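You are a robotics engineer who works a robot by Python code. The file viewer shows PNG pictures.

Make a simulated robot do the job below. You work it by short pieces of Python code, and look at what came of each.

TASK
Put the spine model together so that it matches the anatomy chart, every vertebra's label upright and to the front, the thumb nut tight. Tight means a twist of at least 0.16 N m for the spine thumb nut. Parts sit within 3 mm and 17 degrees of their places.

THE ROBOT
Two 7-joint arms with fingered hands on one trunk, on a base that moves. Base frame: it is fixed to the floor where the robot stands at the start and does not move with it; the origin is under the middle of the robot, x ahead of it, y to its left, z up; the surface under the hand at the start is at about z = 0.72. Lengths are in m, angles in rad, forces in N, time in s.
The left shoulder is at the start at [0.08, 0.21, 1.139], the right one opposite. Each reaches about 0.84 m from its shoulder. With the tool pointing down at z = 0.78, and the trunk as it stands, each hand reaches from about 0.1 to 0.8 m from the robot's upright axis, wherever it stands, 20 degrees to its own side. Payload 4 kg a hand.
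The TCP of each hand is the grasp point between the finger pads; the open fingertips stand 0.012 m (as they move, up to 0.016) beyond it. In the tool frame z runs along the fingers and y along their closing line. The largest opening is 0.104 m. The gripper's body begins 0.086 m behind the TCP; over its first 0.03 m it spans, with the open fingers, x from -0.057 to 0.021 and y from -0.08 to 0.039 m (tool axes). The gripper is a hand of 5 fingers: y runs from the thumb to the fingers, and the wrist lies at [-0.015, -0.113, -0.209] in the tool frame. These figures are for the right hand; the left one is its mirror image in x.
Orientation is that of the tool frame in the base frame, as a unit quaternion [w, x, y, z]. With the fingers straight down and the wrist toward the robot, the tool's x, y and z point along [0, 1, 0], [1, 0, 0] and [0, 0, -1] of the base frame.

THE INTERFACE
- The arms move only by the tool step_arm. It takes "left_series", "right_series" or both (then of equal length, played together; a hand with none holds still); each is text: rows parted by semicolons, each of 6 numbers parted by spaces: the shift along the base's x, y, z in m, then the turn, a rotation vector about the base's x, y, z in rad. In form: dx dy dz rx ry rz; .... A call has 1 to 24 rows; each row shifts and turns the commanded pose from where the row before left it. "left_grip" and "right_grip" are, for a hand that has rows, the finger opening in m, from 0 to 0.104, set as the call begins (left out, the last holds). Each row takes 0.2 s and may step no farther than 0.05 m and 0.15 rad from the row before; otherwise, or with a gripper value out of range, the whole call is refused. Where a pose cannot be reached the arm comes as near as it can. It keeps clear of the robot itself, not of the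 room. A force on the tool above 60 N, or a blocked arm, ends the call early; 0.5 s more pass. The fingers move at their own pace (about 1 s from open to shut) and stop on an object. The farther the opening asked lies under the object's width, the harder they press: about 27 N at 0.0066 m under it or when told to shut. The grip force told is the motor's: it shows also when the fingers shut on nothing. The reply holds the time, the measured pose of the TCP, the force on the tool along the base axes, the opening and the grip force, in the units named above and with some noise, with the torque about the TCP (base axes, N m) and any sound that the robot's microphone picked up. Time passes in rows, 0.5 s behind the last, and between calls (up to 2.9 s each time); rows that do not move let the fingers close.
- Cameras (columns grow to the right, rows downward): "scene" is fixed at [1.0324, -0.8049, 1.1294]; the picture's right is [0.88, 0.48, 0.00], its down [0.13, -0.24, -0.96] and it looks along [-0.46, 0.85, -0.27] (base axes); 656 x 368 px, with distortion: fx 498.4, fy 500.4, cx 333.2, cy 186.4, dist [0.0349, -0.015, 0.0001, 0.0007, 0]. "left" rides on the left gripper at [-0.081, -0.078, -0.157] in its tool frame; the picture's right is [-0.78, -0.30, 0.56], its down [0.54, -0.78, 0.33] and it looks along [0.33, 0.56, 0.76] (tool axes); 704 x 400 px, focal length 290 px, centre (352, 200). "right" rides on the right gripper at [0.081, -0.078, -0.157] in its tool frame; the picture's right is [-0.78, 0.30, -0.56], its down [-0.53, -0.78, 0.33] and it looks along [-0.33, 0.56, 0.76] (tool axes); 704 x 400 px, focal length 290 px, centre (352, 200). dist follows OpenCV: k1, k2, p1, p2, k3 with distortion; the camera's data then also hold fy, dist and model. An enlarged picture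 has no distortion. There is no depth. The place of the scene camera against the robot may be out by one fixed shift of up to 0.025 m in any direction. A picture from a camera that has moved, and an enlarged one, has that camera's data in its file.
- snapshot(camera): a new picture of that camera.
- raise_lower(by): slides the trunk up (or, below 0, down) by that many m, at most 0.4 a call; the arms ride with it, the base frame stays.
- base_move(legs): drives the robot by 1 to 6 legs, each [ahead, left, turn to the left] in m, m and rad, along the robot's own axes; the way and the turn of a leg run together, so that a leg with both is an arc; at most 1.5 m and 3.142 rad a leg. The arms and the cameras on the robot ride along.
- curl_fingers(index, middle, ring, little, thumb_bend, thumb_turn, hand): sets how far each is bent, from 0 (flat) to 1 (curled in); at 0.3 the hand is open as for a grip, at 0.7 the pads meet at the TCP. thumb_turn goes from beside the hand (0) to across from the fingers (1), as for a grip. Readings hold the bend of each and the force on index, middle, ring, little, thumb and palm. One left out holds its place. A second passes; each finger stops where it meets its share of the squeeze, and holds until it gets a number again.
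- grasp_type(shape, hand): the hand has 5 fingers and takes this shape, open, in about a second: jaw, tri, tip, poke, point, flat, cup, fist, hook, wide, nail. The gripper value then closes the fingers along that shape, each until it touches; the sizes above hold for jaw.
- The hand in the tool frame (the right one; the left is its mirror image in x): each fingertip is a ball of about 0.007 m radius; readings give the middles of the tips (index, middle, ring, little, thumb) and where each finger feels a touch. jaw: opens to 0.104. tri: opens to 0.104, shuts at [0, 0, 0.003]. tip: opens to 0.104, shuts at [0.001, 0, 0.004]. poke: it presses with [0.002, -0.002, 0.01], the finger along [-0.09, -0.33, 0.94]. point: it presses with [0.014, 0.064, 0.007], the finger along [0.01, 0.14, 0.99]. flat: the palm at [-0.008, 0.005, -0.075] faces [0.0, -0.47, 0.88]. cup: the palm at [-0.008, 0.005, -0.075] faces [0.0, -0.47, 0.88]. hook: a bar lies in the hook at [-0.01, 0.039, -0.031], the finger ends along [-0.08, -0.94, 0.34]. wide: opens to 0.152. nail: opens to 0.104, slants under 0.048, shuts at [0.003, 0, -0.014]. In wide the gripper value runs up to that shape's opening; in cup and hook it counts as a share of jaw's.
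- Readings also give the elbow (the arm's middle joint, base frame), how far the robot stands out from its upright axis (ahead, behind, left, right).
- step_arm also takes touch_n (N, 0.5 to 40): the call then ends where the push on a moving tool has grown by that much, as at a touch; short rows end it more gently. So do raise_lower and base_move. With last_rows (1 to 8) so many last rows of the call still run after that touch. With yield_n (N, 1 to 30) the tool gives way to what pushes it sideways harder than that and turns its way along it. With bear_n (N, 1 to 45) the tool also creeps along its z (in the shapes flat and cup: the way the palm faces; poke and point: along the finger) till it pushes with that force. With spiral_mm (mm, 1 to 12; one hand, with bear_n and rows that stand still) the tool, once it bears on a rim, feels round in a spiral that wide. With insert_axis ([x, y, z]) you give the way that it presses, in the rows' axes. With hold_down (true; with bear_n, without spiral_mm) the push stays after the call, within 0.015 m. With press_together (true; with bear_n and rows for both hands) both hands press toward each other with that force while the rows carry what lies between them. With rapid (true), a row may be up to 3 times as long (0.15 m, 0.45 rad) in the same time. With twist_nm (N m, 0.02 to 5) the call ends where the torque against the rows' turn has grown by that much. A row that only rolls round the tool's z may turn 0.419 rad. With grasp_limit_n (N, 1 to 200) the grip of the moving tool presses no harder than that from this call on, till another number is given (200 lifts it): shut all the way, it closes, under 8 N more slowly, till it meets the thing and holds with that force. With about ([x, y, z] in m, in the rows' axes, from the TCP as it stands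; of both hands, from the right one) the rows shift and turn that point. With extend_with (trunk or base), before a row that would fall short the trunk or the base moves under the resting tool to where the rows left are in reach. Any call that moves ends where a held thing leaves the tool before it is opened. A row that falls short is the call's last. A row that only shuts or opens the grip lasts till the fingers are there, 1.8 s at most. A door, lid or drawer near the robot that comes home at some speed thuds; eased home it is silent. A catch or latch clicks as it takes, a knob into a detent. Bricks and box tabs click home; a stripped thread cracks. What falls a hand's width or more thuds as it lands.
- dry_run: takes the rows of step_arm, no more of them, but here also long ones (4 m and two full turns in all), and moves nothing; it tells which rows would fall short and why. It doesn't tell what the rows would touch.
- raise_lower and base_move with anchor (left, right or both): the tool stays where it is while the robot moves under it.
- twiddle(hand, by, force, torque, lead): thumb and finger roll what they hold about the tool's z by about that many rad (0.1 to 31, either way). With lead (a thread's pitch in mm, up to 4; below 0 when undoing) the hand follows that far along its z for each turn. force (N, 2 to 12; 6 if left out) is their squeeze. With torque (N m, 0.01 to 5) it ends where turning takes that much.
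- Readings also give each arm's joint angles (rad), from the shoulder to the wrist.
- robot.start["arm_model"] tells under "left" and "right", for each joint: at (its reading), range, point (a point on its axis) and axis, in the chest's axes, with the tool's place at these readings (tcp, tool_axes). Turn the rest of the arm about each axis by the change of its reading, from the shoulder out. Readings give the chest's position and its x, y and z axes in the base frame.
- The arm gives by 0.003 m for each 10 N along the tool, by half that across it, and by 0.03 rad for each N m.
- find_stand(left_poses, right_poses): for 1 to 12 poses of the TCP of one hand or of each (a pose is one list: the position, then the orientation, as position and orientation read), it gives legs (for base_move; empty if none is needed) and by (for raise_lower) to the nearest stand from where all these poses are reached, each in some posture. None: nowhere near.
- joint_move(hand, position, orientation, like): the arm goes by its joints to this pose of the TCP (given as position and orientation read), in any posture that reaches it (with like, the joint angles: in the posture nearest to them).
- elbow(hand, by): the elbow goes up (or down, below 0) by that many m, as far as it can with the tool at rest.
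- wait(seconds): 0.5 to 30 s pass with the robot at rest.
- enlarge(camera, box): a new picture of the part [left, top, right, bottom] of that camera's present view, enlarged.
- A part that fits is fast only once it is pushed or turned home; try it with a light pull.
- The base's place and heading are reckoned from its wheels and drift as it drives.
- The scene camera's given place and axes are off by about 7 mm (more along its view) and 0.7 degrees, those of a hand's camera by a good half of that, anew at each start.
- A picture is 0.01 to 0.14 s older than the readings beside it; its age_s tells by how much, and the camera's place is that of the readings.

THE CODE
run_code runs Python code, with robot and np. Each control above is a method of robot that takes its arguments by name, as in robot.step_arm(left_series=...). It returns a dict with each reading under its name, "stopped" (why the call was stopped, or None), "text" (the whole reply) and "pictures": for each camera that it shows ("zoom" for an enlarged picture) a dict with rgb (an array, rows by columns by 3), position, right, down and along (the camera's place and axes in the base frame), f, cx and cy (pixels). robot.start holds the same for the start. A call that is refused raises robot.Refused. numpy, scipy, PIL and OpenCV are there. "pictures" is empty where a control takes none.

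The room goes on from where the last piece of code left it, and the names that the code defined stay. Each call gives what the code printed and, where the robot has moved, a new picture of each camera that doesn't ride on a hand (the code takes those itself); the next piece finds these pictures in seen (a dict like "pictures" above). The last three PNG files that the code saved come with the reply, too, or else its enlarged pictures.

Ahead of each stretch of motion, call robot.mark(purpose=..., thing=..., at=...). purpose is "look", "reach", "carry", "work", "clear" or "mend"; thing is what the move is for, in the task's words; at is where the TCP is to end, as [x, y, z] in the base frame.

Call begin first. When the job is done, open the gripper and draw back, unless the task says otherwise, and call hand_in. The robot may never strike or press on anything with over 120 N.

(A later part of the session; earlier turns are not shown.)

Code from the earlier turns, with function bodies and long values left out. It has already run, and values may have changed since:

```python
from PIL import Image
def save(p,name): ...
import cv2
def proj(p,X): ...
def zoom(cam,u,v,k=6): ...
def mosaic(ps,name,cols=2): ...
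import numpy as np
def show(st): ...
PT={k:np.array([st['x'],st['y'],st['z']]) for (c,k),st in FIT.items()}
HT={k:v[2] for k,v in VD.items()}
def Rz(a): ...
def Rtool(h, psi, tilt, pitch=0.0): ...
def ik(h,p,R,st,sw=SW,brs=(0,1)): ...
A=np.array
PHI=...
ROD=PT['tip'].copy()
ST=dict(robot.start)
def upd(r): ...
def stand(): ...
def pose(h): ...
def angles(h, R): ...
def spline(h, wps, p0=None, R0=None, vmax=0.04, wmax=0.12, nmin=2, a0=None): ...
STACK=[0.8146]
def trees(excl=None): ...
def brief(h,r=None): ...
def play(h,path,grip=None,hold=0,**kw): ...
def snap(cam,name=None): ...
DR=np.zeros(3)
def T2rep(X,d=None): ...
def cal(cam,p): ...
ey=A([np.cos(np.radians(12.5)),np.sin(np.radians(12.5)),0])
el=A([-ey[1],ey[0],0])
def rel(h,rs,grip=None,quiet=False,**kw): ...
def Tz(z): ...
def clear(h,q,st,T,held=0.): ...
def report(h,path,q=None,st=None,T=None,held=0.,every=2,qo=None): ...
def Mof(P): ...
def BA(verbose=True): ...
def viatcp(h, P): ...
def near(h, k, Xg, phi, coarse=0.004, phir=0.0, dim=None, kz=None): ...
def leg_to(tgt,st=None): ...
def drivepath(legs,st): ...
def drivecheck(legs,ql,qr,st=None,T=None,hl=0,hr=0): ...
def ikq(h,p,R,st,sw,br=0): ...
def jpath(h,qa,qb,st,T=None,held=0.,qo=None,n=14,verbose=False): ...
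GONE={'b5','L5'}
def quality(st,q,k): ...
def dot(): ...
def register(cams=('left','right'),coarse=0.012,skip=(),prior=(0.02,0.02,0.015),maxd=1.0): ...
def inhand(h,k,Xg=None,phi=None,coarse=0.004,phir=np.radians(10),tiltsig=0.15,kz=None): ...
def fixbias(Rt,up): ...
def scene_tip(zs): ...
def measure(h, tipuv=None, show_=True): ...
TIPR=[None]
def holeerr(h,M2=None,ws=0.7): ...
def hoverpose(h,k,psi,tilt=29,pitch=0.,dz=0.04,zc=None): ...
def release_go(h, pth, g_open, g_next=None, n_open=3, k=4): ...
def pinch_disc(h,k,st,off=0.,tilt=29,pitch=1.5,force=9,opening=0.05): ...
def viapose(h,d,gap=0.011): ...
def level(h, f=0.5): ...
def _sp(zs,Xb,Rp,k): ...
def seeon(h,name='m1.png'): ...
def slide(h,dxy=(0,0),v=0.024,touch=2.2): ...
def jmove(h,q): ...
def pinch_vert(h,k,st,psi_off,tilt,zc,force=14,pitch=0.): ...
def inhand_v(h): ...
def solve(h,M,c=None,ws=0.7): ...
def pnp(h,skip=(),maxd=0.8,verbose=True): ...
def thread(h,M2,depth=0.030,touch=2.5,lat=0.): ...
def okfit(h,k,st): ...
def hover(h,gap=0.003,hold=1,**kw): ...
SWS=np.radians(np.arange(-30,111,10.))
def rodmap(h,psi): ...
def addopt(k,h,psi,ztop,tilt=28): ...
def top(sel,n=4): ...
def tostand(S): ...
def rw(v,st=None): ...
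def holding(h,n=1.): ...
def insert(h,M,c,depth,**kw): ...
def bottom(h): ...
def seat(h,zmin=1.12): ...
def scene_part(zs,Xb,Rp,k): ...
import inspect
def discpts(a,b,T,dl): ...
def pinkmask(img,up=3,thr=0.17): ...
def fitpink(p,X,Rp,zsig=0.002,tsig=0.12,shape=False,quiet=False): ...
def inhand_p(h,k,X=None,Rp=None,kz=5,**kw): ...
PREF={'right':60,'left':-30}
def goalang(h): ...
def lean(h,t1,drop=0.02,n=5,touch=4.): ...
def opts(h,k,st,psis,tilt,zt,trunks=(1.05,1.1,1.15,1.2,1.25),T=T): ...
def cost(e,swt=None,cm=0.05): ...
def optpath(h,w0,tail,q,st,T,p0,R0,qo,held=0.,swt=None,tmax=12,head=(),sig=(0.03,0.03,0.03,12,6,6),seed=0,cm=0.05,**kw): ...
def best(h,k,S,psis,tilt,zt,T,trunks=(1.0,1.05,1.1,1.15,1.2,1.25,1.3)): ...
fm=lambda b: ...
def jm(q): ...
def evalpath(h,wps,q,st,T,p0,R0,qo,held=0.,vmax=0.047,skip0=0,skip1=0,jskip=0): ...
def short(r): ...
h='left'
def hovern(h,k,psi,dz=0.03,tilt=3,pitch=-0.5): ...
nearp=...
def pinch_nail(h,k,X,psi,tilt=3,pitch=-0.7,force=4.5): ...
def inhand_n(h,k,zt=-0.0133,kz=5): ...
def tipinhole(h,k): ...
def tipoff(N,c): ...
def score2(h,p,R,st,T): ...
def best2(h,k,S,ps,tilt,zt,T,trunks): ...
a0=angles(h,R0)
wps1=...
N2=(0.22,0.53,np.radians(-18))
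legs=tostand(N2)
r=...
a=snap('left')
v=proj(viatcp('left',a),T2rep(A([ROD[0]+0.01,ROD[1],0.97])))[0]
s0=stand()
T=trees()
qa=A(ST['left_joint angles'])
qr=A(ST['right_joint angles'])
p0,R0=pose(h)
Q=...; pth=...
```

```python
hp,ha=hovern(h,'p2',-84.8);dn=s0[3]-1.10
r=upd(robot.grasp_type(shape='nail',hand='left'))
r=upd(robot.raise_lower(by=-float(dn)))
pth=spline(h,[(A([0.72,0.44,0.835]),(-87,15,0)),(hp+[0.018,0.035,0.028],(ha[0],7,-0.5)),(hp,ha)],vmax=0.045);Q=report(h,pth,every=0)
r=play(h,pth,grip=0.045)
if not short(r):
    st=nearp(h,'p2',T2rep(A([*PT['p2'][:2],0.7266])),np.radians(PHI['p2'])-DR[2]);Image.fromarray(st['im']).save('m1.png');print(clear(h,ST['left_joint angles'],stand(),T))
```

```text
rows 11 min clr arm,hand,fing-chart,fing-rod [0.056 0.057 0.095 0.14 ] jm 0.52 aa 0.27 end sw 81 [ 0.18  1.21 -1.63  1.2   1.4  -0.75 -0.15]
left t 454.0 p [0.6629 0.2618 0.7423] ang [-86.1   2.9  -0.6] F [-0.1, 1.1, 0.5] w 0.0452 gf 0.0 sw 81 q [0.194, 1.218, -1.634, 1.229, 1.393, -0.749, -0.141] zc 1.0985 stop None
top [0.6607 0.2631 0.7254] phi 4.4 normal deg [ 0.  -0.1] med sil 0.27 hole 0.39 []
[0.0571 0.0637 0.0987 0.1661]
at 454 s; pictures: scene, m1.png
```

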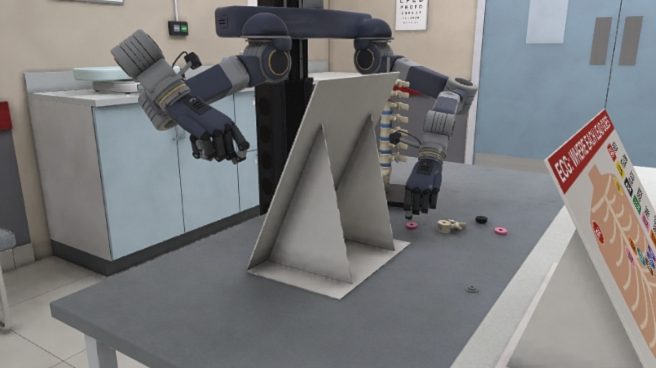

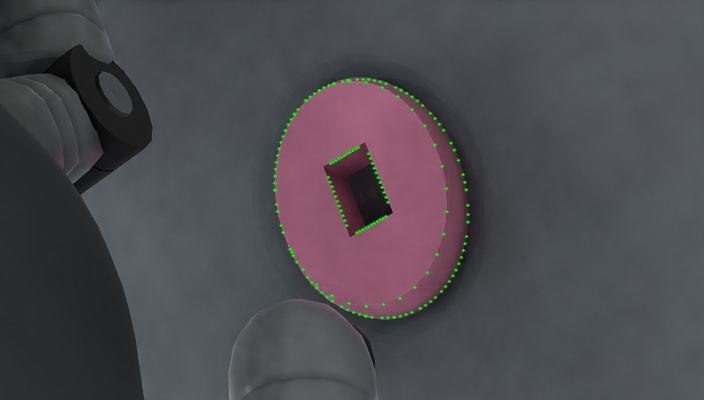

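```python
src=inspect.getsource(fitpink)
src=src.replace("r=least_squares(lambda v:np.r_[sil(v),((proj(p,W3(v,z3(P)))-tuv)*ni).sum(1),pri(v)],v,loss='cauchy',f_scale=0.7,x_scale=xs_)","r=least_squares(lambda v:np.r_[rob(sil(v),0.7),rob(((proj(p,W3(v,z3(P)))-tuv)*ni).sum(1),0.7)*1.5,pri(v)*3],v,x_scale=xs_)")
src=src.replace("v=least_squares(lambda v:np.r_[sil(v),pri(v)*3,(v[6:]-[PK['a'],PK['b'],PK['dl']])/1e-5 if shape else []],v,loss='cauchy',f_scale=3,x_scale=xs_).x","v=least_squares(lambda v:np.r_[rob(sil(v),3.),pri(v)*6],v,x_scale=xs_).x")
def rob(r,c): return np.sign(r)*c*np.sqrt(np.log1p((r/c)**2))
exec(src)
st=nearp(h,'p2',T2rep(A([*PT['p2'][:2],0.7266])),np.radians(PHI['p2'])-DR[2])
ok=pinch_nail(h,'p2',st['X'],np.degrees(st['phi'])+90)
g1=inhand_p(h,'p2',st['X'],st['R'],zsig=0.0007);Image.fromarray(g1['im']).save('m1.png')
if ok and 0.027<ST['left_width']<0.034:
    GONE.add('p2');robot.mark(purpose='carry',thing='pink disc',at=[float(x) for x in T2rep(A([ROD[0],ROD[1],1.055]))])
    r=rel(h,[[0,0,0.004],[0,0,0.008],[0,0,0.008]]);print(ST[h+'_finger forces'],ST.get(h+'_touch'))
    g1=inhand_n(h,'p2',-0.0127);level(h,0.5);Image.fromarray(g1['im']).save('m1.png')
    PREF['left']=-70;vp,va=viapose(h,0.028*ey);print(vp,va);s0=stand();p0,R0=pose(h)
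    for up in (0,0.05):
        wps=[(p0+[0.02,0.03,0.08+up],(-85,3,-0.7)),(A([0.685,0.36,1.0]),(-82,3,-0.7)),(A([0.62,0.45,1.125]),(-80,3,-0.7)),(vp,va)]
        pth=spline(h,wps,p0=p0+[0,0,up],R0=R0,vmax=0.045);Q=report(h,pth,st=(*s0[:3],s0[3]+up),held=0.02,every=2)
```

```text
top [0.6603 0.2635 0.7265] phi 5.0 normal deg [ 0. -0.] med sil 0.56 hole 0.37 []
left t 456.3 p [0.6608 0.2644 0.7133] ang [-84.9   3.1  -0.6] F [0.4, 0.2, -0.2] w 0.0452 gf 0.1 sw 80 q [0.183, 1.159, -1.648, 1.187, 1.356, -0.705, -0.145] zc 1.0986 stop stopped in row 8 (left hand): the force on the tool changed by as much as was asked; the commanded pose now lies on the row's line, as far along as the tool got
tips over table 8.0 mm off [ 0.6 -1.7]
[0.0, 0.0, 0.0, 0.1, 3.2, 0.0] [None, None, None, None, [0.0027, -0.0249, -0.0064]]
left t 458.6 p [0.6607 0.2655 0.7127] ang [-84.9   3.2  -0.7] F [1.1, 1.7, 4.0] w 0.0303 gf 4.5 sw 80 q [0.185, 1.154, -1.648, 1.185, 1.354, -0.702, -0.148] zc 1.0987 stop None
[6.3, 0.0, 0.1, 0.0, 7.2, 0.0] [[-0.004, 0.0167, -0.013], None, None, None, [-0.0012, -0.02, -0.0125]] [[-0.0021, 0.0206, -0.014], [-0.0024, -0.0234, -0.0157]]
top [0.6592 0.2662 0.7261] phi 3.2 normal deg [ 0.8 -0.4] med sil 0.44 hole 0.78 []
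in tool [-0.0021 -0.0007 -0.0133]
left t 459.6 p [0.6602 0.2634 0.7307] ang [-84.8   3.1  -0.5] F [-0.5, -0.4, 1.2] w 0.0302 gf 3.0 sw 79 q [0.194, 1.183, -1.63, 1.223, 1.351, -0.738, -0.119] zc 1.0986 stop None
[3.6, 0.0, 0.1, 0.0, 3.4, 0.0] [[-0.003, 0.0162, -0.0142], None, None, None, [-0.0028, -0.0174, -0.0143]]
top [0.6583 0.2643 0.7435] phi 4.9 normal deg [ 0.3 -0.2] med sil 0.39 hole 0.86 []
in tool [-0.0025 -0.0009 -0.0127]
[0.5416 0.469  1.1301] [-78.4373   2.9993  -0.6632]
 0 [0.666 0.27  0.748] [-85.   3.  -1.] sw   80 clr [0.059 0.065 0.101 0.166] jm 0.95 (2) err 0.000 aa 0.27
 2 [0.681 0.297 0.82 ] [-85.   3.  -1.] sw   80 clr [0.074 0.051 0.131 0.155] jm 0.83 (2) err 0.000 aa 0.27
 4 [0.684 0.323 0.903] [-84.   3.  -1.] sw   81 clr [0.091 0.041 0.131 0.143] jm 0.68 (2) err 0.000 aa 0.27
 6 [0.685 0.353 0.984] [-82.   3.  -1.] sw   81 clr [0.136 0.075 0.137 0.132] jm 0.54 (2) err 0.000 aa 0.27
 8 [0.673 0.394 1.059] [-81.   3.  -1.] sw   80 clr [0.162 0.102 0.165 0.107] jm 0.41 (2) err 0.000 aa 0.27
10 [0.633 0.441 1.119] [-80.   3.  -1.] sw   77 clr [0.166 0.115 0.218 0.083] jm 0.31 (2) err 0.000 aa 0.27
12 [0.561 0.466 1.13 ] [-79.   3.  -1.] sw   77 clr [0.166 0.068 0.257 0.033] jm 0.28 (2) err 0.000 aa 0.27
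13 [0.542 0.469 1.13 ] [-78.   3.  -1.] sw   76 clr [0.166 0.06  0.266 0.014] jm 0.28 (2) err 0.000 aa 0.26
rows 14 min clr arm,hand,fing-chart,fing-rod [0.059 0.041 0.101 0.014] jm 0.28 aa 0.26 end sw 76 [ 0.74  1.89 -0.74  1.9   2.   -1.56  0.43]
 0 [0.666 0.269 0.798] [-85.   3.  -1.] sw   80 clr [0.059 0.066 0.101 0.162] jm 0.95 (2) err 0.000 aa 0.27
 2 [0.681 0.297 0.869] [-85.   3.  -1.] sw   80 clr [0.077 0.051 0.122 0.155] jm 0.83 (2) err 0.000 aa 0.27
 4 [0.684 0.332 0.948] [-83.   3.  -1.] sw   81 clr [0.115 0.065 0.127 0.139] jm 0.69 (2) err 0.000 aa 0.27
 6 [0.683 0.374 1.024] [-82.   3.  -1.] sw   81 clr [0.165 0.085 0.15  0.119] jm 0.56 (2) err 0.000 aa 0.27
 8 [0.657 0.419 1.092] [-81.   3.  -1.] sw   80 clr [0.181 0.121 0.19  0.091] jm 0.44 (2) err 0.000 aa 0.27
10 [0.595 0.459 1.128] [-79.   3.  -1.] sw   80 clr [0.181 0.088 0.242 0.068] jm 0.36 (2) err 0.000 aa 0.27
12 [0.542 0.469 1.13 ] [-78.   3.  -1.] sw   82 clr [0.181 0.06  0.266 0.014] jm 0.33 (2) err 0.000 aa 0.25
rows 13 min clr arm,hand,fing-chart,fing-rod [0.059 0.048 0.101 0.014] jm 0.33 aa 0.25 end sw 82 [ 0.82  1.84 -0.87  2.03  1.96 -1.4   0.41]
at 460 s; pictures: scene, m1.png
```

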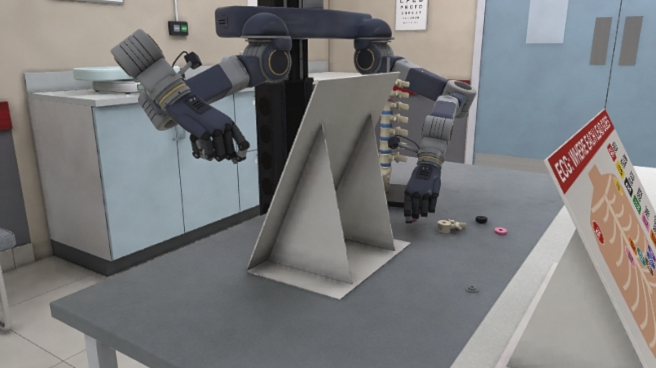

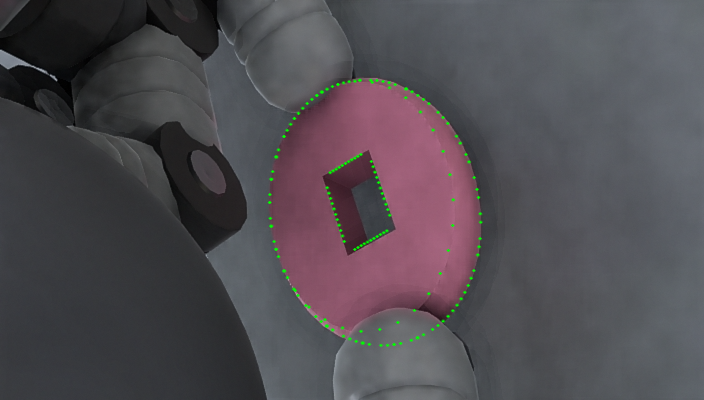

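```python
wps=[(p0+[0.025,0.03,0.08],(-85,3,-0.7)),(A([0.69,0.36,1.0]),(-82,3,-0.7)),(A([0.62,0.45,1.125]),(-80,3,-0.7)),(vp,va)]
pth=spline(h,wps,vmax=0.045);r=play(h,pth,hold=1);print(ST[h+'_finger forces'],ST.get(h+'_touch'))
if not short(r): g1=inhand_n(h,'p2',-0.0125);level(h,0.5);M=measure(h)
```

```text
left t 463.0 p [0.5439 0.4704 1.1301] ang [-78.5   3.2  -0.7] F [0.6, 0.5, -1.2] w 0.0301 gf 2.6 sw 68 q [0.675, 1.808, -0.675, 1.906, 1.937, -1.658, 0.457] zc 1.099 stop None
[2.9, 0.0, 0.1, 0.0, 2.8, 0.0] [[-0.003, 0.0157, -0.014], None, None, None, [-0.0033, -0.0196, -0.0135]]
top [0.542  0.4711 1.1427] phi 9.7 normal deg [1.5 1.7] med sil 0.43 hole 0.66 []
in tool [-0.0025 -0.0009 -0.0125]
scene: bottom over tip 13.4 mm, right of tip 30.34 mm, slope 0.00 deg, tip moved 6.0 px | by hand: 10.9, 30.14
tip predicted at [171. 129.] in the crop
at 463 s; pictures: scene, m1.png
```

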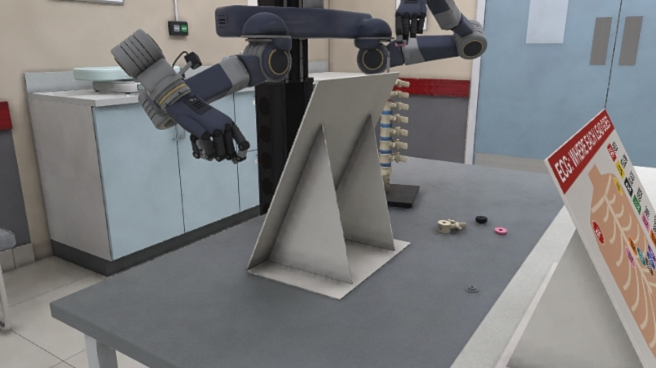

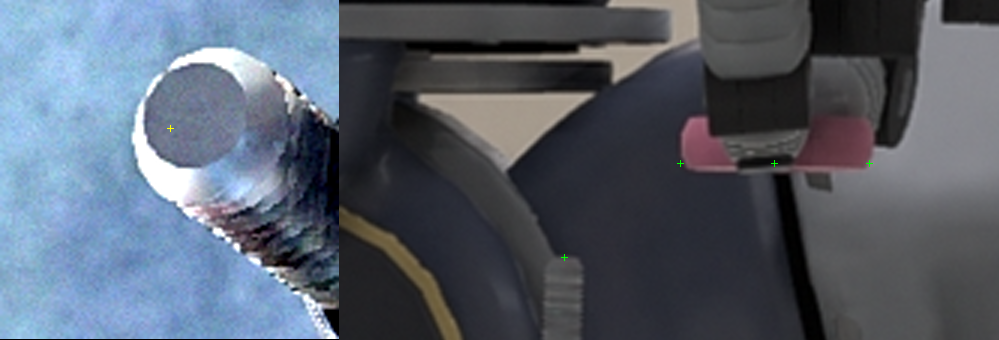

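```python
def _sp_pink(zs,Xb):
    q=cal('scene',zs);uc=proj(q,Xb)[0];img=np.asarray(zs['rgb']);x0,y0=int(uc[0])-50,int(uc[1])-30
    g=cv2.resize(cv2.GaussianBlur(img[y0:y0+50,x0:x0+100].astype(np.float32),(0,0),0.5),None,fx=6,fy=6,interpolation=cv2.INTER_CUBIC)
    c=g[...,0]-g[...,1];thr=0.5*np.percentile(c,97)+0.5*np.median(c)*0;m=(c>thr)&(g[...,2]>g[...,1]*0.98)
    m=cv2.morphologyEx(m.astype(np.uint8),cv2.MORPH_OPEN,np.ones((7,7),np.uint8))>0;ys,xs=np.nonzero(m);xl,xr=xs.min(),xs.max()+1;w=xr-xl
    def mid(a,b):
        cols=[np.nonzero(m[:,x])[0] for x in range(int(a),int(b))];cols=[k for k in cols if len(k)>50]
        return np.median([k.min() for k in cols]),np.median([k.max()+1 for k in cols])
    tl,bl=mid(xl+0.06*w,xl+0.16*w);tr,br=mid(xr-0.16*w,xr-0.06*w)
    sl=np.degrees(np.arctan2((tr+br-tl-bl)/2,0.78*w));yc=(tl+bl+tr+br)/4;hgt=np.linalg.norm(proj(q,Xb+[0,0,0.0035])[0]-uc)
    return A([x0+(xl+xr)/12,y0+yc/6+hgt]),sl,(x0+xl/6,x0+xr/6)
exec(inspect.getsource(_sp).replace('*(df.mean(-1)>0)','*POL(df.mean(-1))'));POL=lambda d:d>0
def scene_part(zs,Xb,Rp,k):
    if k[0]=='p': return _sp_pink(zs,Xb)
    return _sp(zs,Xb,Rz(np.arctan2(Rp[1,0],Rp[0,0])),k)
M=measure(h)
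```

```text
scene: bottom over tip 12.6 mm, right of tip 30.73 mm, slope 0.38 deg, tip moved 6.0 px | by hand: 10.9, 30.14
tip predicted at [171. 129.] in the crop
at 463 s; pictures: m1.png
```

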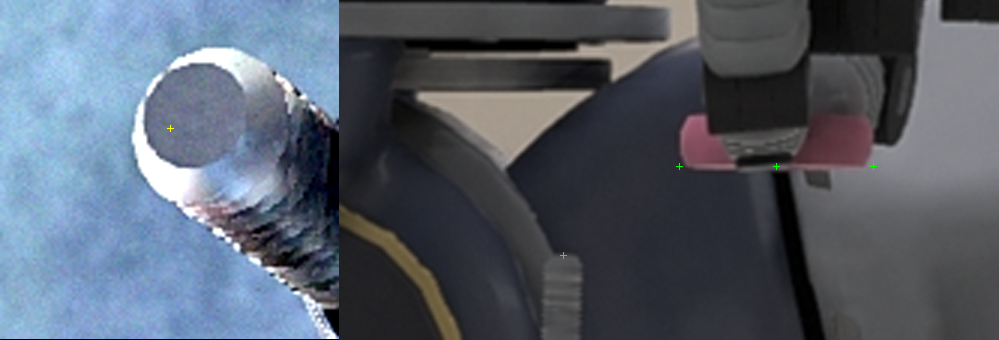

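```python
r=insert(h,M,(195,115),0.012);N=tipinhole(h,'p2')
```

```text
tip [0.5117 0.4633 1.1231] vs expected [-0.4 -1.  -1.8] scene disagrees by 0.24 mm
turn deg [ 0.6 -0.2  1.6]
left t 464.2 p [0.513  0.4625 1.1218] ang [-77.2   2.7  -0.4] F [0.4, 1.3, 0.7] w 0.0296 gf 2.5 sw 70 q [0.597, 1.824, -0.654, 1.988, 1.902, -1.676, 0.623] zc 1.1007 stop None
err mm [-0.9 -0.4  1.3] [2.8, 0.0, 0.0, 0.1, 2.7, 0.0]
scene: bottom over tip 3.9 mm, right of tip -0.74 mm, slope 0.10 deg, tip moved 4.5 px | by hand: 2.6, -1.53
tip predicted at [171. 129.] in the crop
correct mm [0.55 0.21]
left t 465.7 p [0.5137 0.463  1.1055] ang [-77.2   2.7  -0.4] F [0.7, 0.2, -0.8] w 0.0296 gf 3.3 sw 70 q [0.607, 1.78, -0.681, 2.035, 1.874, -1.656, 0.625] zc 1.1006 stop None
hole - tip mm [  0.15   0.29 -11.98] [2.9, 0.1, 0.1, 0.1, 2.7, 0.1]
top [0.5113 0.4636 1.1179] phi 12.2 normal deg [-0.6  0.5] med sil 0.50 hole 0.67 []
in tool [-0.0027 -0.001  -0.0123]
scene: tip over bottom 12.2, disc right of tip -0.34, slope -0.1
centred tip at [221. 222.]
at 466 s; pictures: scene, m1.png, m2.png
```

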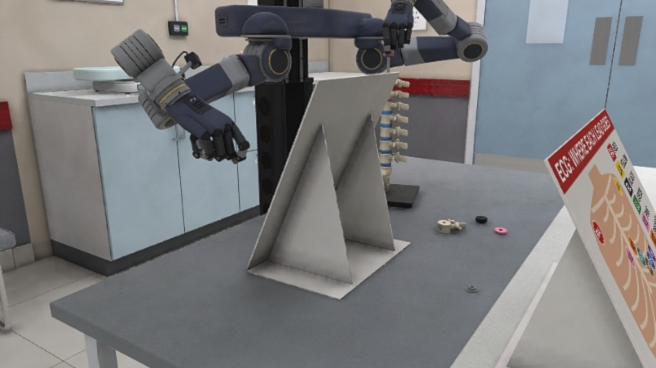

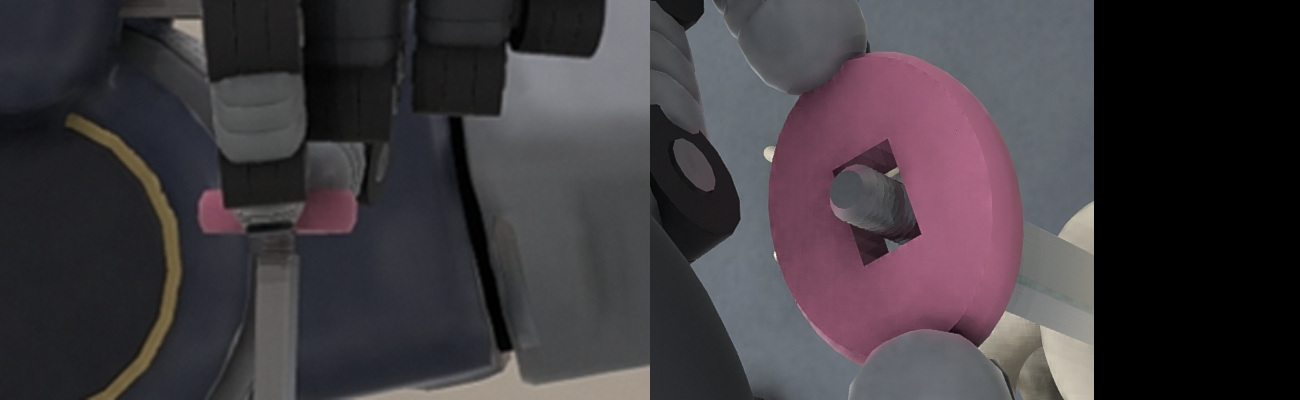

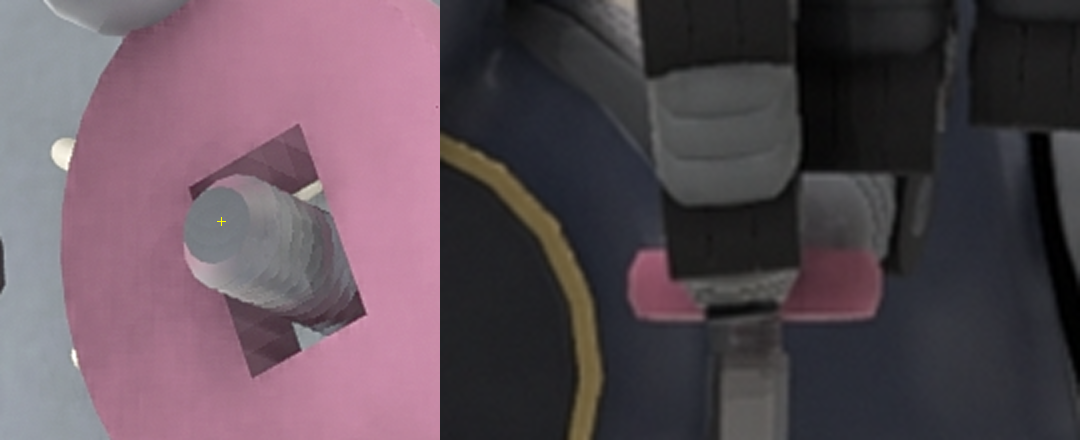

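```python
r=upd(robot.raise_lower(by=-0.054,touch_n=3));brief(h);print(ST[h+'_finger forces'],ST.get(h+'_touch'),bottom(h)-STACK[0])
p,R=pose(h);print('tip in tool',R.T@(TIPR[0]-p))
a=snap(h);v=proj(viatcp(h,a),TIPR[0]-[0,0,0.04])[0];zh=zoom(h,v[0],v[1],2.5);save(zh,'m1.png')
s0=stand();p0,R0=pose(h);a0=angles(h,R0);T=Tz(1.058)
hpL,haL=hoverpose('left','T10',-45.7,27,0,dz=0.038,zc=0.012)
pth0=spline(h,[(p0+[0,0,0.008]+0.004*ey,a0),(p0+[0,0,0.022]+0.04*ey,a0),(p0+[0,0,0.02]+0.10*ey-0.015*el,a0+[6,5,0])],vmax=0.035);Q0=report(h,pth0,every=1,T=T)
pth=spline(h,[(A([0.70,0.39,0.97]),(-58,18,0)),(hpL+[0,0.012,0.05],haL),(hpL,haL)],p0=pth0[-1][0],R0=pth0[-1][1],vmax=0.045);Q=report(h,pth+[(hpL-[0,0,0.038],Rtool(h,*haL))],q=Q0[-1],every=2,T=T)
```

```text
left t 469.9 p [0.513  0.4634 1.052 ] ang [-77.2   2.7  -0.4] F [-0.2, 0.6, 0.1] w 0.0298 gf 2.9 sw 70 q [0.607, 1.784, -0.682, 2.035, 1.876, -1.655, 0.625] zc 1.0467 stop None
[3.1, 0.0, 0.0, 0.0, 2.9, 0.1] [[-0.0027, 0.0163, -0.0138], None, None, None, [-0.0032, -0.0196, -0.013]] 0.006974791104397582
tip in tool [-0.0048  0.0003 -0.0709]
 0 [0.521 0.465 1.063] [-77.   3.  -0.] sw   70 clr [ 0.141 -0.004  0.257  0.007] jm 0.35 (6) err 0.000 aa 0.24
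 1 [0.543 0.471 1.073] [-77.   3.  -0.] sw   67 clr [0.155 0.021 0.257 0.016] jm 0.33 (6) err 0.000 aa 0.26
 2 [0.575 0.472 1.074] [-76.   4.  -0.] sw   66 clr [0.159 0.05  0.249 0.017] jm 0.34 (6) err 0.000 aa 0.27
 3 [0.6   0.471 1.073] [-73.   6.  -0.] sw   65 clr [0.16  0.073 0.244 0.025] jm 0.36 (6) err 0.000 aa 0.27
 4 [0.614 0.47  1.072] [-71.   8.  -0.] sw   65 clr [0.161 0.078 0.242 0.034] jm 0.37 (6) err 0.000 aa 0.27
rows 5 min clr arm,hand,fing-chart,fing-rod [ 0.141 -0.004  0.242  0.007] jm 0.33 aa 0.24 end sw 65 [ 0.71  1.75 -0.78  1.74  1.86 -1.63  0.35]
 0 [0.626 0.462 1.061] [-70.   9.  -0.] sw   66 clr [0.16  0.074 0.233 0.039] jm 0.41 (6) err 0.000 aa 0.27
 2 [0.672 0.425 1.015] [-63.  14.  -0.] sw   67 clr [0.157 0.086 0.207 0.082] jm 0.53 (6) err 0.000 aa 0.27
 4 [0.706 0.379 0.956] [-57.  19.  -0.] sw   68 clr [0.128 0.1   0.195 0.129] jm 0.67 (2) err 0.000 aa 0.27
 6 [0.728 0.329 0.894] [-50.  24.  -0.] sw   67 clr [0.112 0.108 0.196 0.169] jm 0.79 (2) err 0.000 aa 0.27
 8 [0.738 0.288 0.823] [-47.  27.  -0.] sw   66 clr [0.106 0.126 0.167 0.196] jm 0.92 (2) err 0.000 aa 0.27
10 [0.738 0.276 0.773] [-47.  27.  -0.] sw   66 clr [0.101 0.129 0.15  0.203] jm 1.00 (2) err 0.000 aa 0.27
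11 [0.738 0.276 0.735] [-47.  27.  -0.] sw   65 clr [0.09  0.129 0.146 0.21 ] jm 1.07 (2) err 0.000 aa 0.27
rows 12 min clr arm,hand,fing-chart,fing-rod [0.09  0.074 0.146 0.039] jm 0.41 aa 0.27 end sw 65 [ 0.31  1.1  -1.36  1.18  1.26 -0.81  0.41]
at 470 s; pictures: scene, m1.png
```

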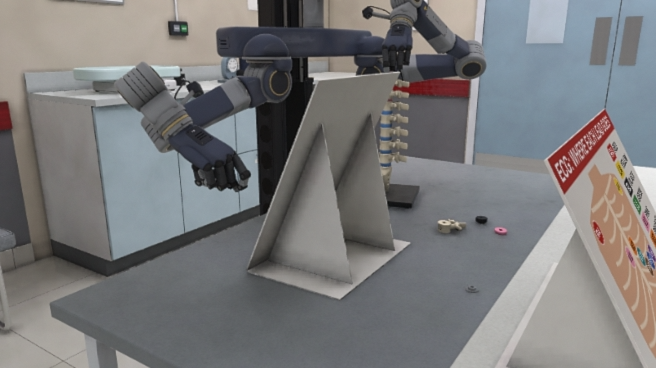

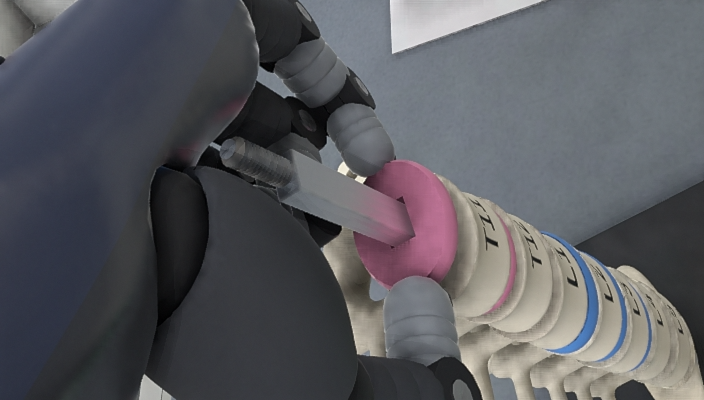

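```python
robot.mark(purpose='clear',thing='pink disc',at=[float(x) for x in pth0[-1][0]])
r=release_go(h,pth0,0.045,n_open=2)
a=snap(h);v=proj(viatcp(h,a),T2rep(A([ROD[0],ROD[1],1.05])))[0];im1=np.asarray(zoom(h,v[0],v[1],3.5)['rgb'])
if not short(r):
    STACK[0]+=0.007
    robot.mark(purpose='reach',thing='T10 vertebra',at=[float(x) for x in hpL])
    r=upd(robot.grasp_type(shape='tip',hand='left'))
    pth=spline(h,[(A([0.70,0.39,0.97]),(-58,18,0)),(hpL+[0,0.012,0.05],haL),(hpL,haL)],vmax=0.045)
    r=play(h,pth,grip=0.056)
    if not short(r):
        st=near(h,'T10',T2rep(A([*PT['T10'][:2],0.7196+HT['T10']])),np.radians(PHI['T10'])-DR[2],coarse=0.008,phir=np.radians(10));print(show(st),okfit(h,'T10',st));mosaic([im1,np.asarray(st['p']['rgb'])],'m1.png')
```

```text
left t 472.6 p [0.6144 0.4695 1.0711] ang [-70.7   7.7  -0.1] F [0.0, -0.5, -0.8] w 0.0445 gf 0.1 sw 60 q [0.667, 1.695, -0.723, 1.752, 1.801, -1.709, 0.382] zc 1.0472 stop None
left t 476.3 p [0.7367 0.278  0.7726] ang [-46.9  26.8   0. ] F [0.5, 0.7, -0.8] w 0.0561 gf 0.1 sw 59 q [0.319, 1.1, -1.237, 1.251, 1.194, -0.942, 0.445] zc 1.0452 stop None
x 0.7337 y 0.2758 z 0.7398 phi 42.9 2a 34.6 2b 28.3 hole 10.7 x 7.3 med 0.24 True
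at 476 s; pictures: scene, m1.png
```

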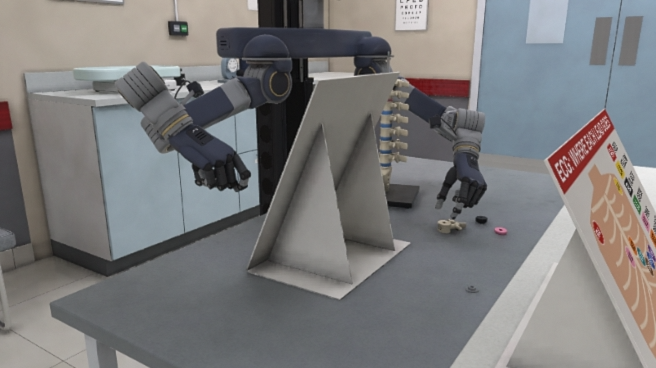

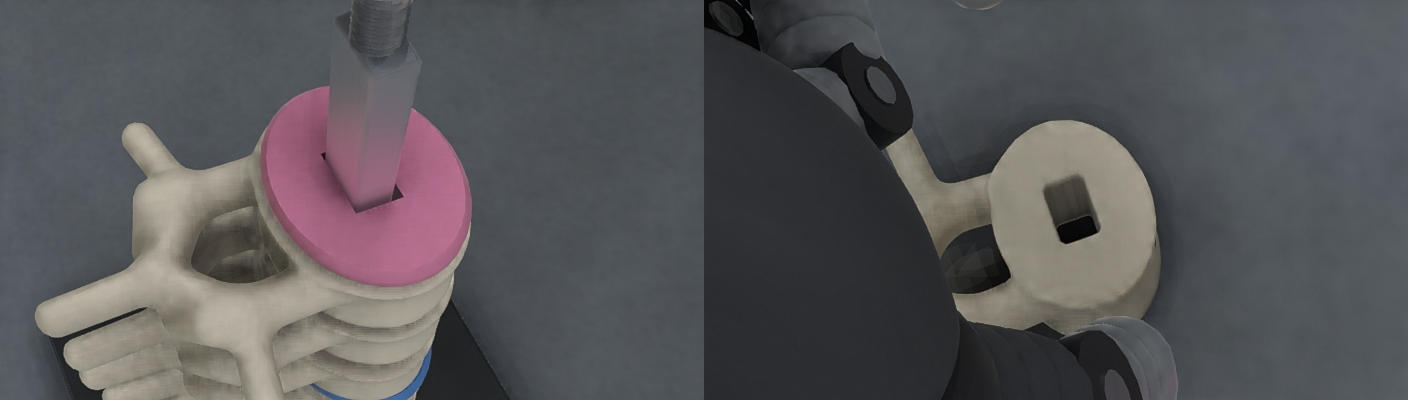

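```python
s2=pinch_vert('left','T10',st,0,27,0.0124)
vp,va=viapose('left',0.031*ey);print(vp,va)
if holding(h):
    robot.mark(purpose='carry',thing='T10 vertebra',at=[float(x) for x in T2rep(A([ROD[0],ROD[1],STACK[0]+0.016]))])
    p0,R0=pose(h);a0=angles(h,R0);up=0.05;s0=stand()
    wps=[(A([0.725,0.32,0.93]),(-52,27,0)),(A([0.67,0.41,1.11]),(-66,27,0)),(vp+[0.035,-0.01,0.004],(va[0]+3,va[1],va[2])),(vp,va)]
    pth=spline(h,wps,p0=p0+[0,0,up],R0=R0,vmax=0.045);Q=report(h,pth,st=(*s0[:3],s0[3]+up),held=0.04,every=2)
    if min(jm(q).min() for q in Q)>0.15:
        r=upd(robot.raise_lower(by=up));r=play(h,spline(h,wps,vmax=0.045),hold=1);print(ST[h+'_finger forces'])
        POL=lambda d:d==d
        if not short(r): s=inhand_v(h);M=measure(h)
```

```text
err [-2.1128  0.7103 -0.1815] F [-0.8, 0.7, 0.2] [0.1, 0.0, 0.0, 0.1, 0.1, 0.0]
left t 479.1 p [0.7353 0.2768 0.7355] ang [-46.9  26.9  -0.1] F [0.4, -0.1, -0.3] w 0.0287 gf 13.3 sw 58 q [0.311, 1.026, -1.255, 1.215, 1.159, -0.88, 0.405] zc 1.0452 stop None
[11.0, 0.0, 0.0, 0.0, 11.1, 0.1] [[0.0015, 0.0147, 0.0032], None, None, None, [0.0008, -0.0192, 0.0018]]
x 0.7349 y 0.2790 z 0.7398 phi 39.7 2a 34.9 2b 28.4 hole 10.9 x 7.6 med 0.34
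in tool [-0.0008 -0.0019 -0.0044]
[0.5418 0.4682 1.1517] [-75.3273  26.8802  -0.0822]
 0 [0.735 0.281 0.804] [-47.  27.  -0.] sw   58 clr [0.095 0.125 0.137 0.197] jm 1.09 (6) err 0.000 aa 0.27
 2 [0.731 0.301 0.875] [-50.  27.  -0.] sw   59 clr [0.106 0.122 0.159 0.184] jm 0.94 (6) err 0.000 aa 0.27
 4 [0.722 0.329 0.952] [-53.  27.  -0.] sw   59 clr [0.125 0.135 0.149 0.166] jm 0.78 (6) err 0.000 aa 0.27
 6 [0.707 0.361 1.026] [-58.  27.  -0.] sw   58 clr [0.149 0.151 0.154 0.141] jm 0.61 (6) err 0.000 aa 0.27
 8 [0.68  0.399 1.095] [-64.  27.  -0.] sw   55 clr [0.153 0.147 0.179 0.111] jm 0.44 (6) err 0.000 aa 0.27
10 [0.627 0.437 1.142] [-69.  27.  -0.] sw   53 clr [0.157 0.131 0.223 0.082] jm 0.34 (6) err 0.000 aa 0.27
12 [0.56  0.464 1.155] [-74.  27.  -0.] sw   55 clr [0.162 0.094 0.261 0.02 ] jm 0.34 (6) err 0.000 aa 0.27
13 [0.542 0.468 1.152] [-75.  27.  -0.] sw   56 clr [0.163 0.084 0.269 0.004] jm 0.36 (6) err 0.000 aa 0.27
rows 14 min clr arm,hand,fing-chart,fing-rod [0.095 0.084 0.137 0.004] jm 0.33 aa 0.27 end sw 56 [ 0.65  1.68 -0.67  1.74  2.08 -1.65  0.56]
left t 483.6 p [0.5416 0.4679 1.1518] ang [-75.2  27.   -0.5] F [0.0, 0.7, -0.1] w 0.0269 gf 13.8 sw 50 q [0.621, 1.623, -0.616, 1.765, 2.039, -1.7, 0.59] zc 1.0976 stop None
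[13.3, 0.0, 0.0, 0.0, 13.3, 0.0]
moved in hand: 0.33 -0.91 mm, 0.5 deg; size 0.991 0.999
scene: bottom over tip 11.8 mm, right of tip 30.27 mm, slope 3.50 deg, tip moved 5.0 px | by hand: 11.1, 30.37
tip predicted at [168. 126.] in the crop
at 484 s; pictures: scene, m1.png
```

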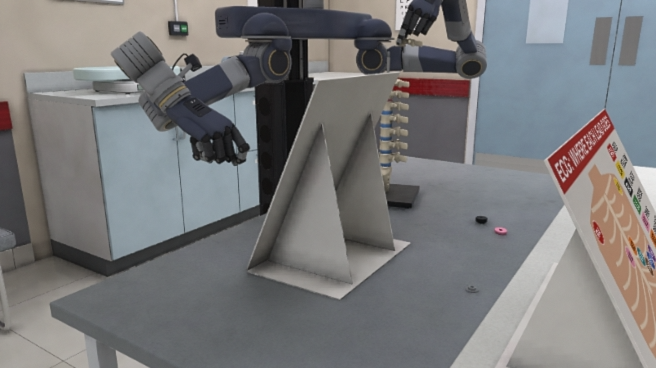

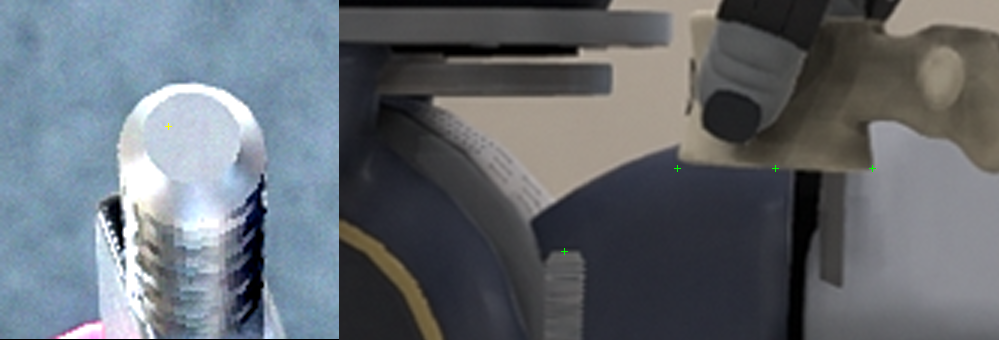

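```python
M['sl']=3.0;r=insert(h,M,(192,139),0.028)
```

```text
tip [0.5112 0.4646 1.1241] vs expected [-0.9  0.3 -0.8] scene disagrees by -0.17 mm
turn deg [ 1.4 -2.7 -0.6]
left t 484.6 p [0.5096 0.4622 1.1426] ang [-76.1  24.1   0.4] F [0.3, 0.3, -0.7] w 0.027 gf 13.7 sw 56 q [0.606, 1.696, -0.62, 1.834, 2.063, -1.669, 0.67] zc 1.092 stop None
err mm [-0.5 -1.1 -0.3] [13.2, 0.0, 0.0, 0.0, 13.5, 0.0]
scene: bottom over tip 5.4 mm, right of tip 0.02 mm, slope 1.25 deg, tip moved -3.3 px | by hand: 2.0, -1.71
tip predicted at [171. 126.] in the crop
correct mm [-0.02 -0.01]
left t 487.2 p [0.5099 0.4607 1.1107] ang [-76.2  23.9   0.3] F [0.2, -1.4, -0.1] w 0.0267 gf 14.6 sw 55 q [0.625, 1.6, -0.665, 1.927, 2.007, -1.637, 0.658] zc 1.092 stop None
hole - tip mm [  0.38  -1.5  -29.19] [13.6, 0.0, 0.0, 0.1, 12.4, 0.0]
at 487 s; pictures: scene, m1.png
```

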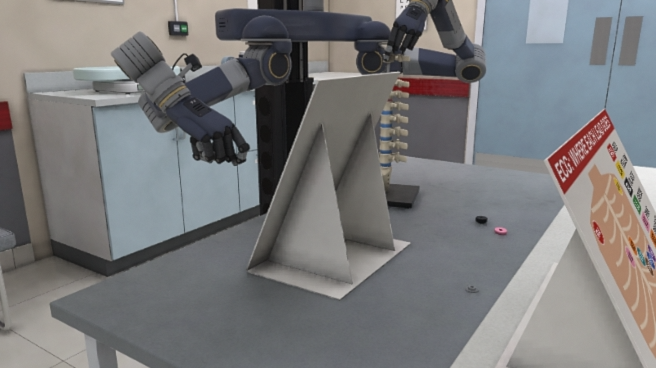

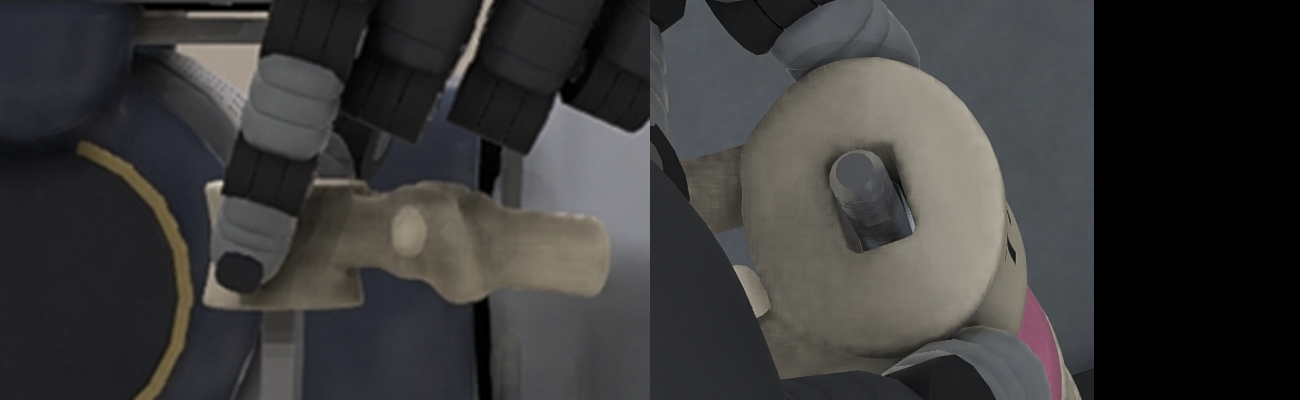

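```python
r=seat(h,zmin=1.04)
```

```text
trunk None [1.7, -1.4, 0.7] [13.7, 0.1, 0.0, 0.0, 12.1, 0.1]
F [1.7, -1.4, 0.7] gap 0.008757907762918515
left t 489.9 p [0.5092 0.4621 1.0747] ang [-76.   24.    0.4] F [0.7, -0.1, 1.5] w 0.0269 gf 13.9 sw 56 q [0.635, 1.569, -0.686, 1.957, 1.988, -1.621, 0.651] zc 1.0666 stop stopped in row 6 (left hand): the force on the tool changed by as much as was asked; the commanded pose now lies on the row's line, as far along as the tool got
bottom 1.0593, stack 1.0583 [13.6, 0.0, 0.0, 0.1, 12.3, 0.1]
at 490 s; pictures: scene, m1.png
```

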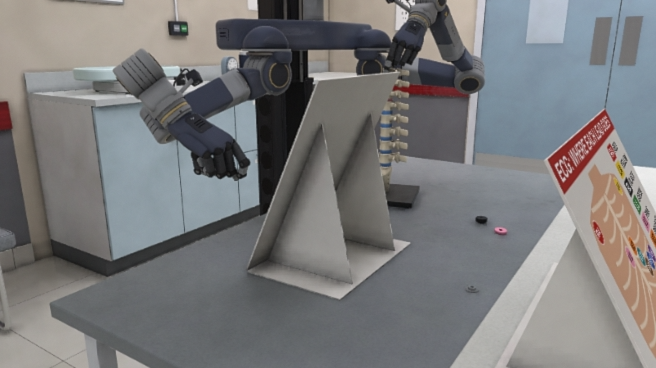

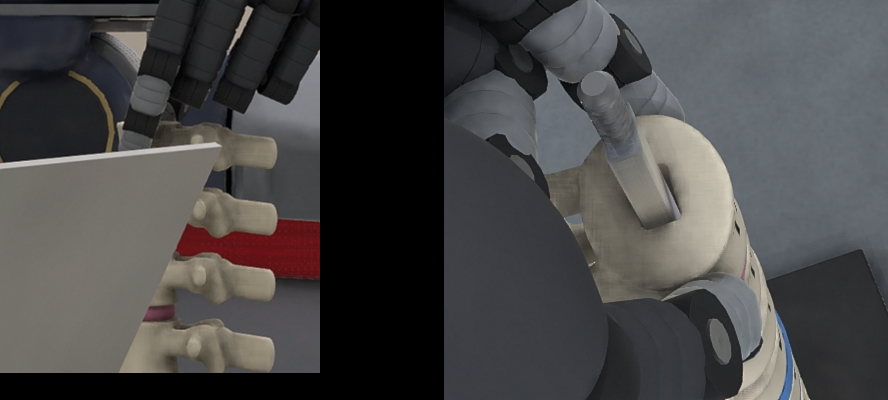

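```python
STACK[0]=1.0792;T=trees();p0,R0=pose(h);a0=angles(h,R0)
wps1=[(p0+[0,0,0.026]+0.004*ey,a0),(p0+[0,0,0.04]+0.04*ey,a0+[1,-2,0]),(p0+[0,0,0.035]+0.095*ey-0.012*el,a0+[3,-6,0])]
pth0=spline(h,wps1,vmax=0.042);Q0=report(h,pth0,every=0)
hp,ha=hovern(h,'p3',-66.5);w2=[(A([0.74,0.41,0.98]),(-70,10,0)),(hp+[-0.012,0.008,0.05],(ha[0],4,-0.5)),(hp,ha)]
pth=spline(h,w2,p0=pth0[-1][0],R0=pth0[-1][1],vmax=0.045);Q=report(h,pth+[(hp-[0,0,0.03],Rtool(h,*ha))],q=Q0[-1],every=2)
print(ik(h,hp-[0,0,0.03],Rtool(h,*ha),stand(),SWS,(0,))['d'])
robot.mark(purpose='clear',thing='T10 vertebra',at=[float(x) for x in pth0[-1][0]])
r=release_go(h,pth0,0.052)
if not short(r):
    robot.mark(purpose='reach',thing='pink disc',at=[float(x) for x in hp])
    r=upd(robot.grasp_type(shape='nail',hand='left'))
    r=play(h,spline(h,w2,vmax=0.045),grip=0.045)
    if not short(r):
        st=nearp(h,'p3',T2rep(A([*PT['p3'][:2],0.7266])),np.radians(PHI['p3'])-DR[2])
        a=snap(h);v=proj(viatcp(h,a),T2rep(PT['nut']))[0];print(v);zn=zoom(h,v[0],v[1],4);qn=viatcp(h,zn);mosaic([st['im'],np.asarray(zn['rgb'])],'m1.png')
```

```text
rows 5 min clr arm,hand,fing-chart,fing-rod [0.155 0.019 0.248 0.006] jm 0.32 aa 0.23 end sw 60 [ 0.68  1.71 -0.75  1.64  1.97 -1.67  0.36]
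 0 [0.619 0.466 1.099] [-73.  17.   0.] sw   62 clr [0.159 0.086 0.24  0.039] jm 0.37 (6) err 0.000 aa 0.27
 2 [0.674 0.443 1.053] [-71.  14.   0.] sw   64 clr [0.157 0.098 0.218 0.086] jm 0.45 (6) err 0.000 aa 0.27
 4 [0.728 0.417 0.995] [-70.  11.   0.] sw   66 clr [0.153 0.104 0.218 0.142] jm 0.57 (6) err 0.000 aa 0.27
 6 [0.774 0.388 0.933] [-69.   8.  -0.] sw   67 clr [0.149 0.103 0.237 0.192] jm 0.70 (6) err 0.000 aa 0.27
 8 [0.814 0.357 0.866] [-68.   6.  -0.] sw   67 clr [0.139 0.14  0.262 0.238] jm 0.79 (2) err 0.000 aa 0.27
10 [0.845 0.333 0.793] [-68.   4.  -0.] sw   67 clr [0.121 0.175 0.253 0.275] jm 0.88 (2) err 0.000 aa 0.27
12 [0.857 0.325 0.743] [-68.   3.  -0.] sw   66 clr [0.108 0.187 0.248 0.293] jm 0.87 (4) err 0.000 aa 0.27
13 [0.857 0.325 0.713] [-68.   3.  -0.] sw   65 clr [0.104 0.188 0.245 0.299] jm 0.81 (4) err 0.000 aa 0.27
rows 14 min clr arm,hand,fing-chart,fing-rod [0.104 0.086 0.215 0.039] jm 0.37 aa 0.27 end sw 65 [ 0.15  1.18 -1.24  0.65  1.43 -0.87 -0.51]
0.5560016483902389
left t 492.7 p [0.6062 0.471  1.1095] ang [-73.   18.2   0.6] F [0.6, -0.5, -0.9] w 0.052 gf 0.0 sw 54 q [0.637, 1.669, -0.679, 1.637, 1.92, -1.749, 0.389] zc 1.0637 stop None
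left t 496.8 p [0.8557 0.3251 0.7429] ang [-67.8   3.1  -0.6] F [-0.2, 0.7, -0.1] w 0.0448 gf 0.0 sw 59 q [0.183, 1.183, -1.138, 0.745, 1.316, -0.969, -0.45] zc 1.0649 stop None
top [0.8546 0.3248 0.7266] phi 22.5 normal deg [ 0. -0.] med sil 0.24 hole 0.38 []
[448.1764 333.245 ]
at 497 s; pictures: scene, m1.png
```

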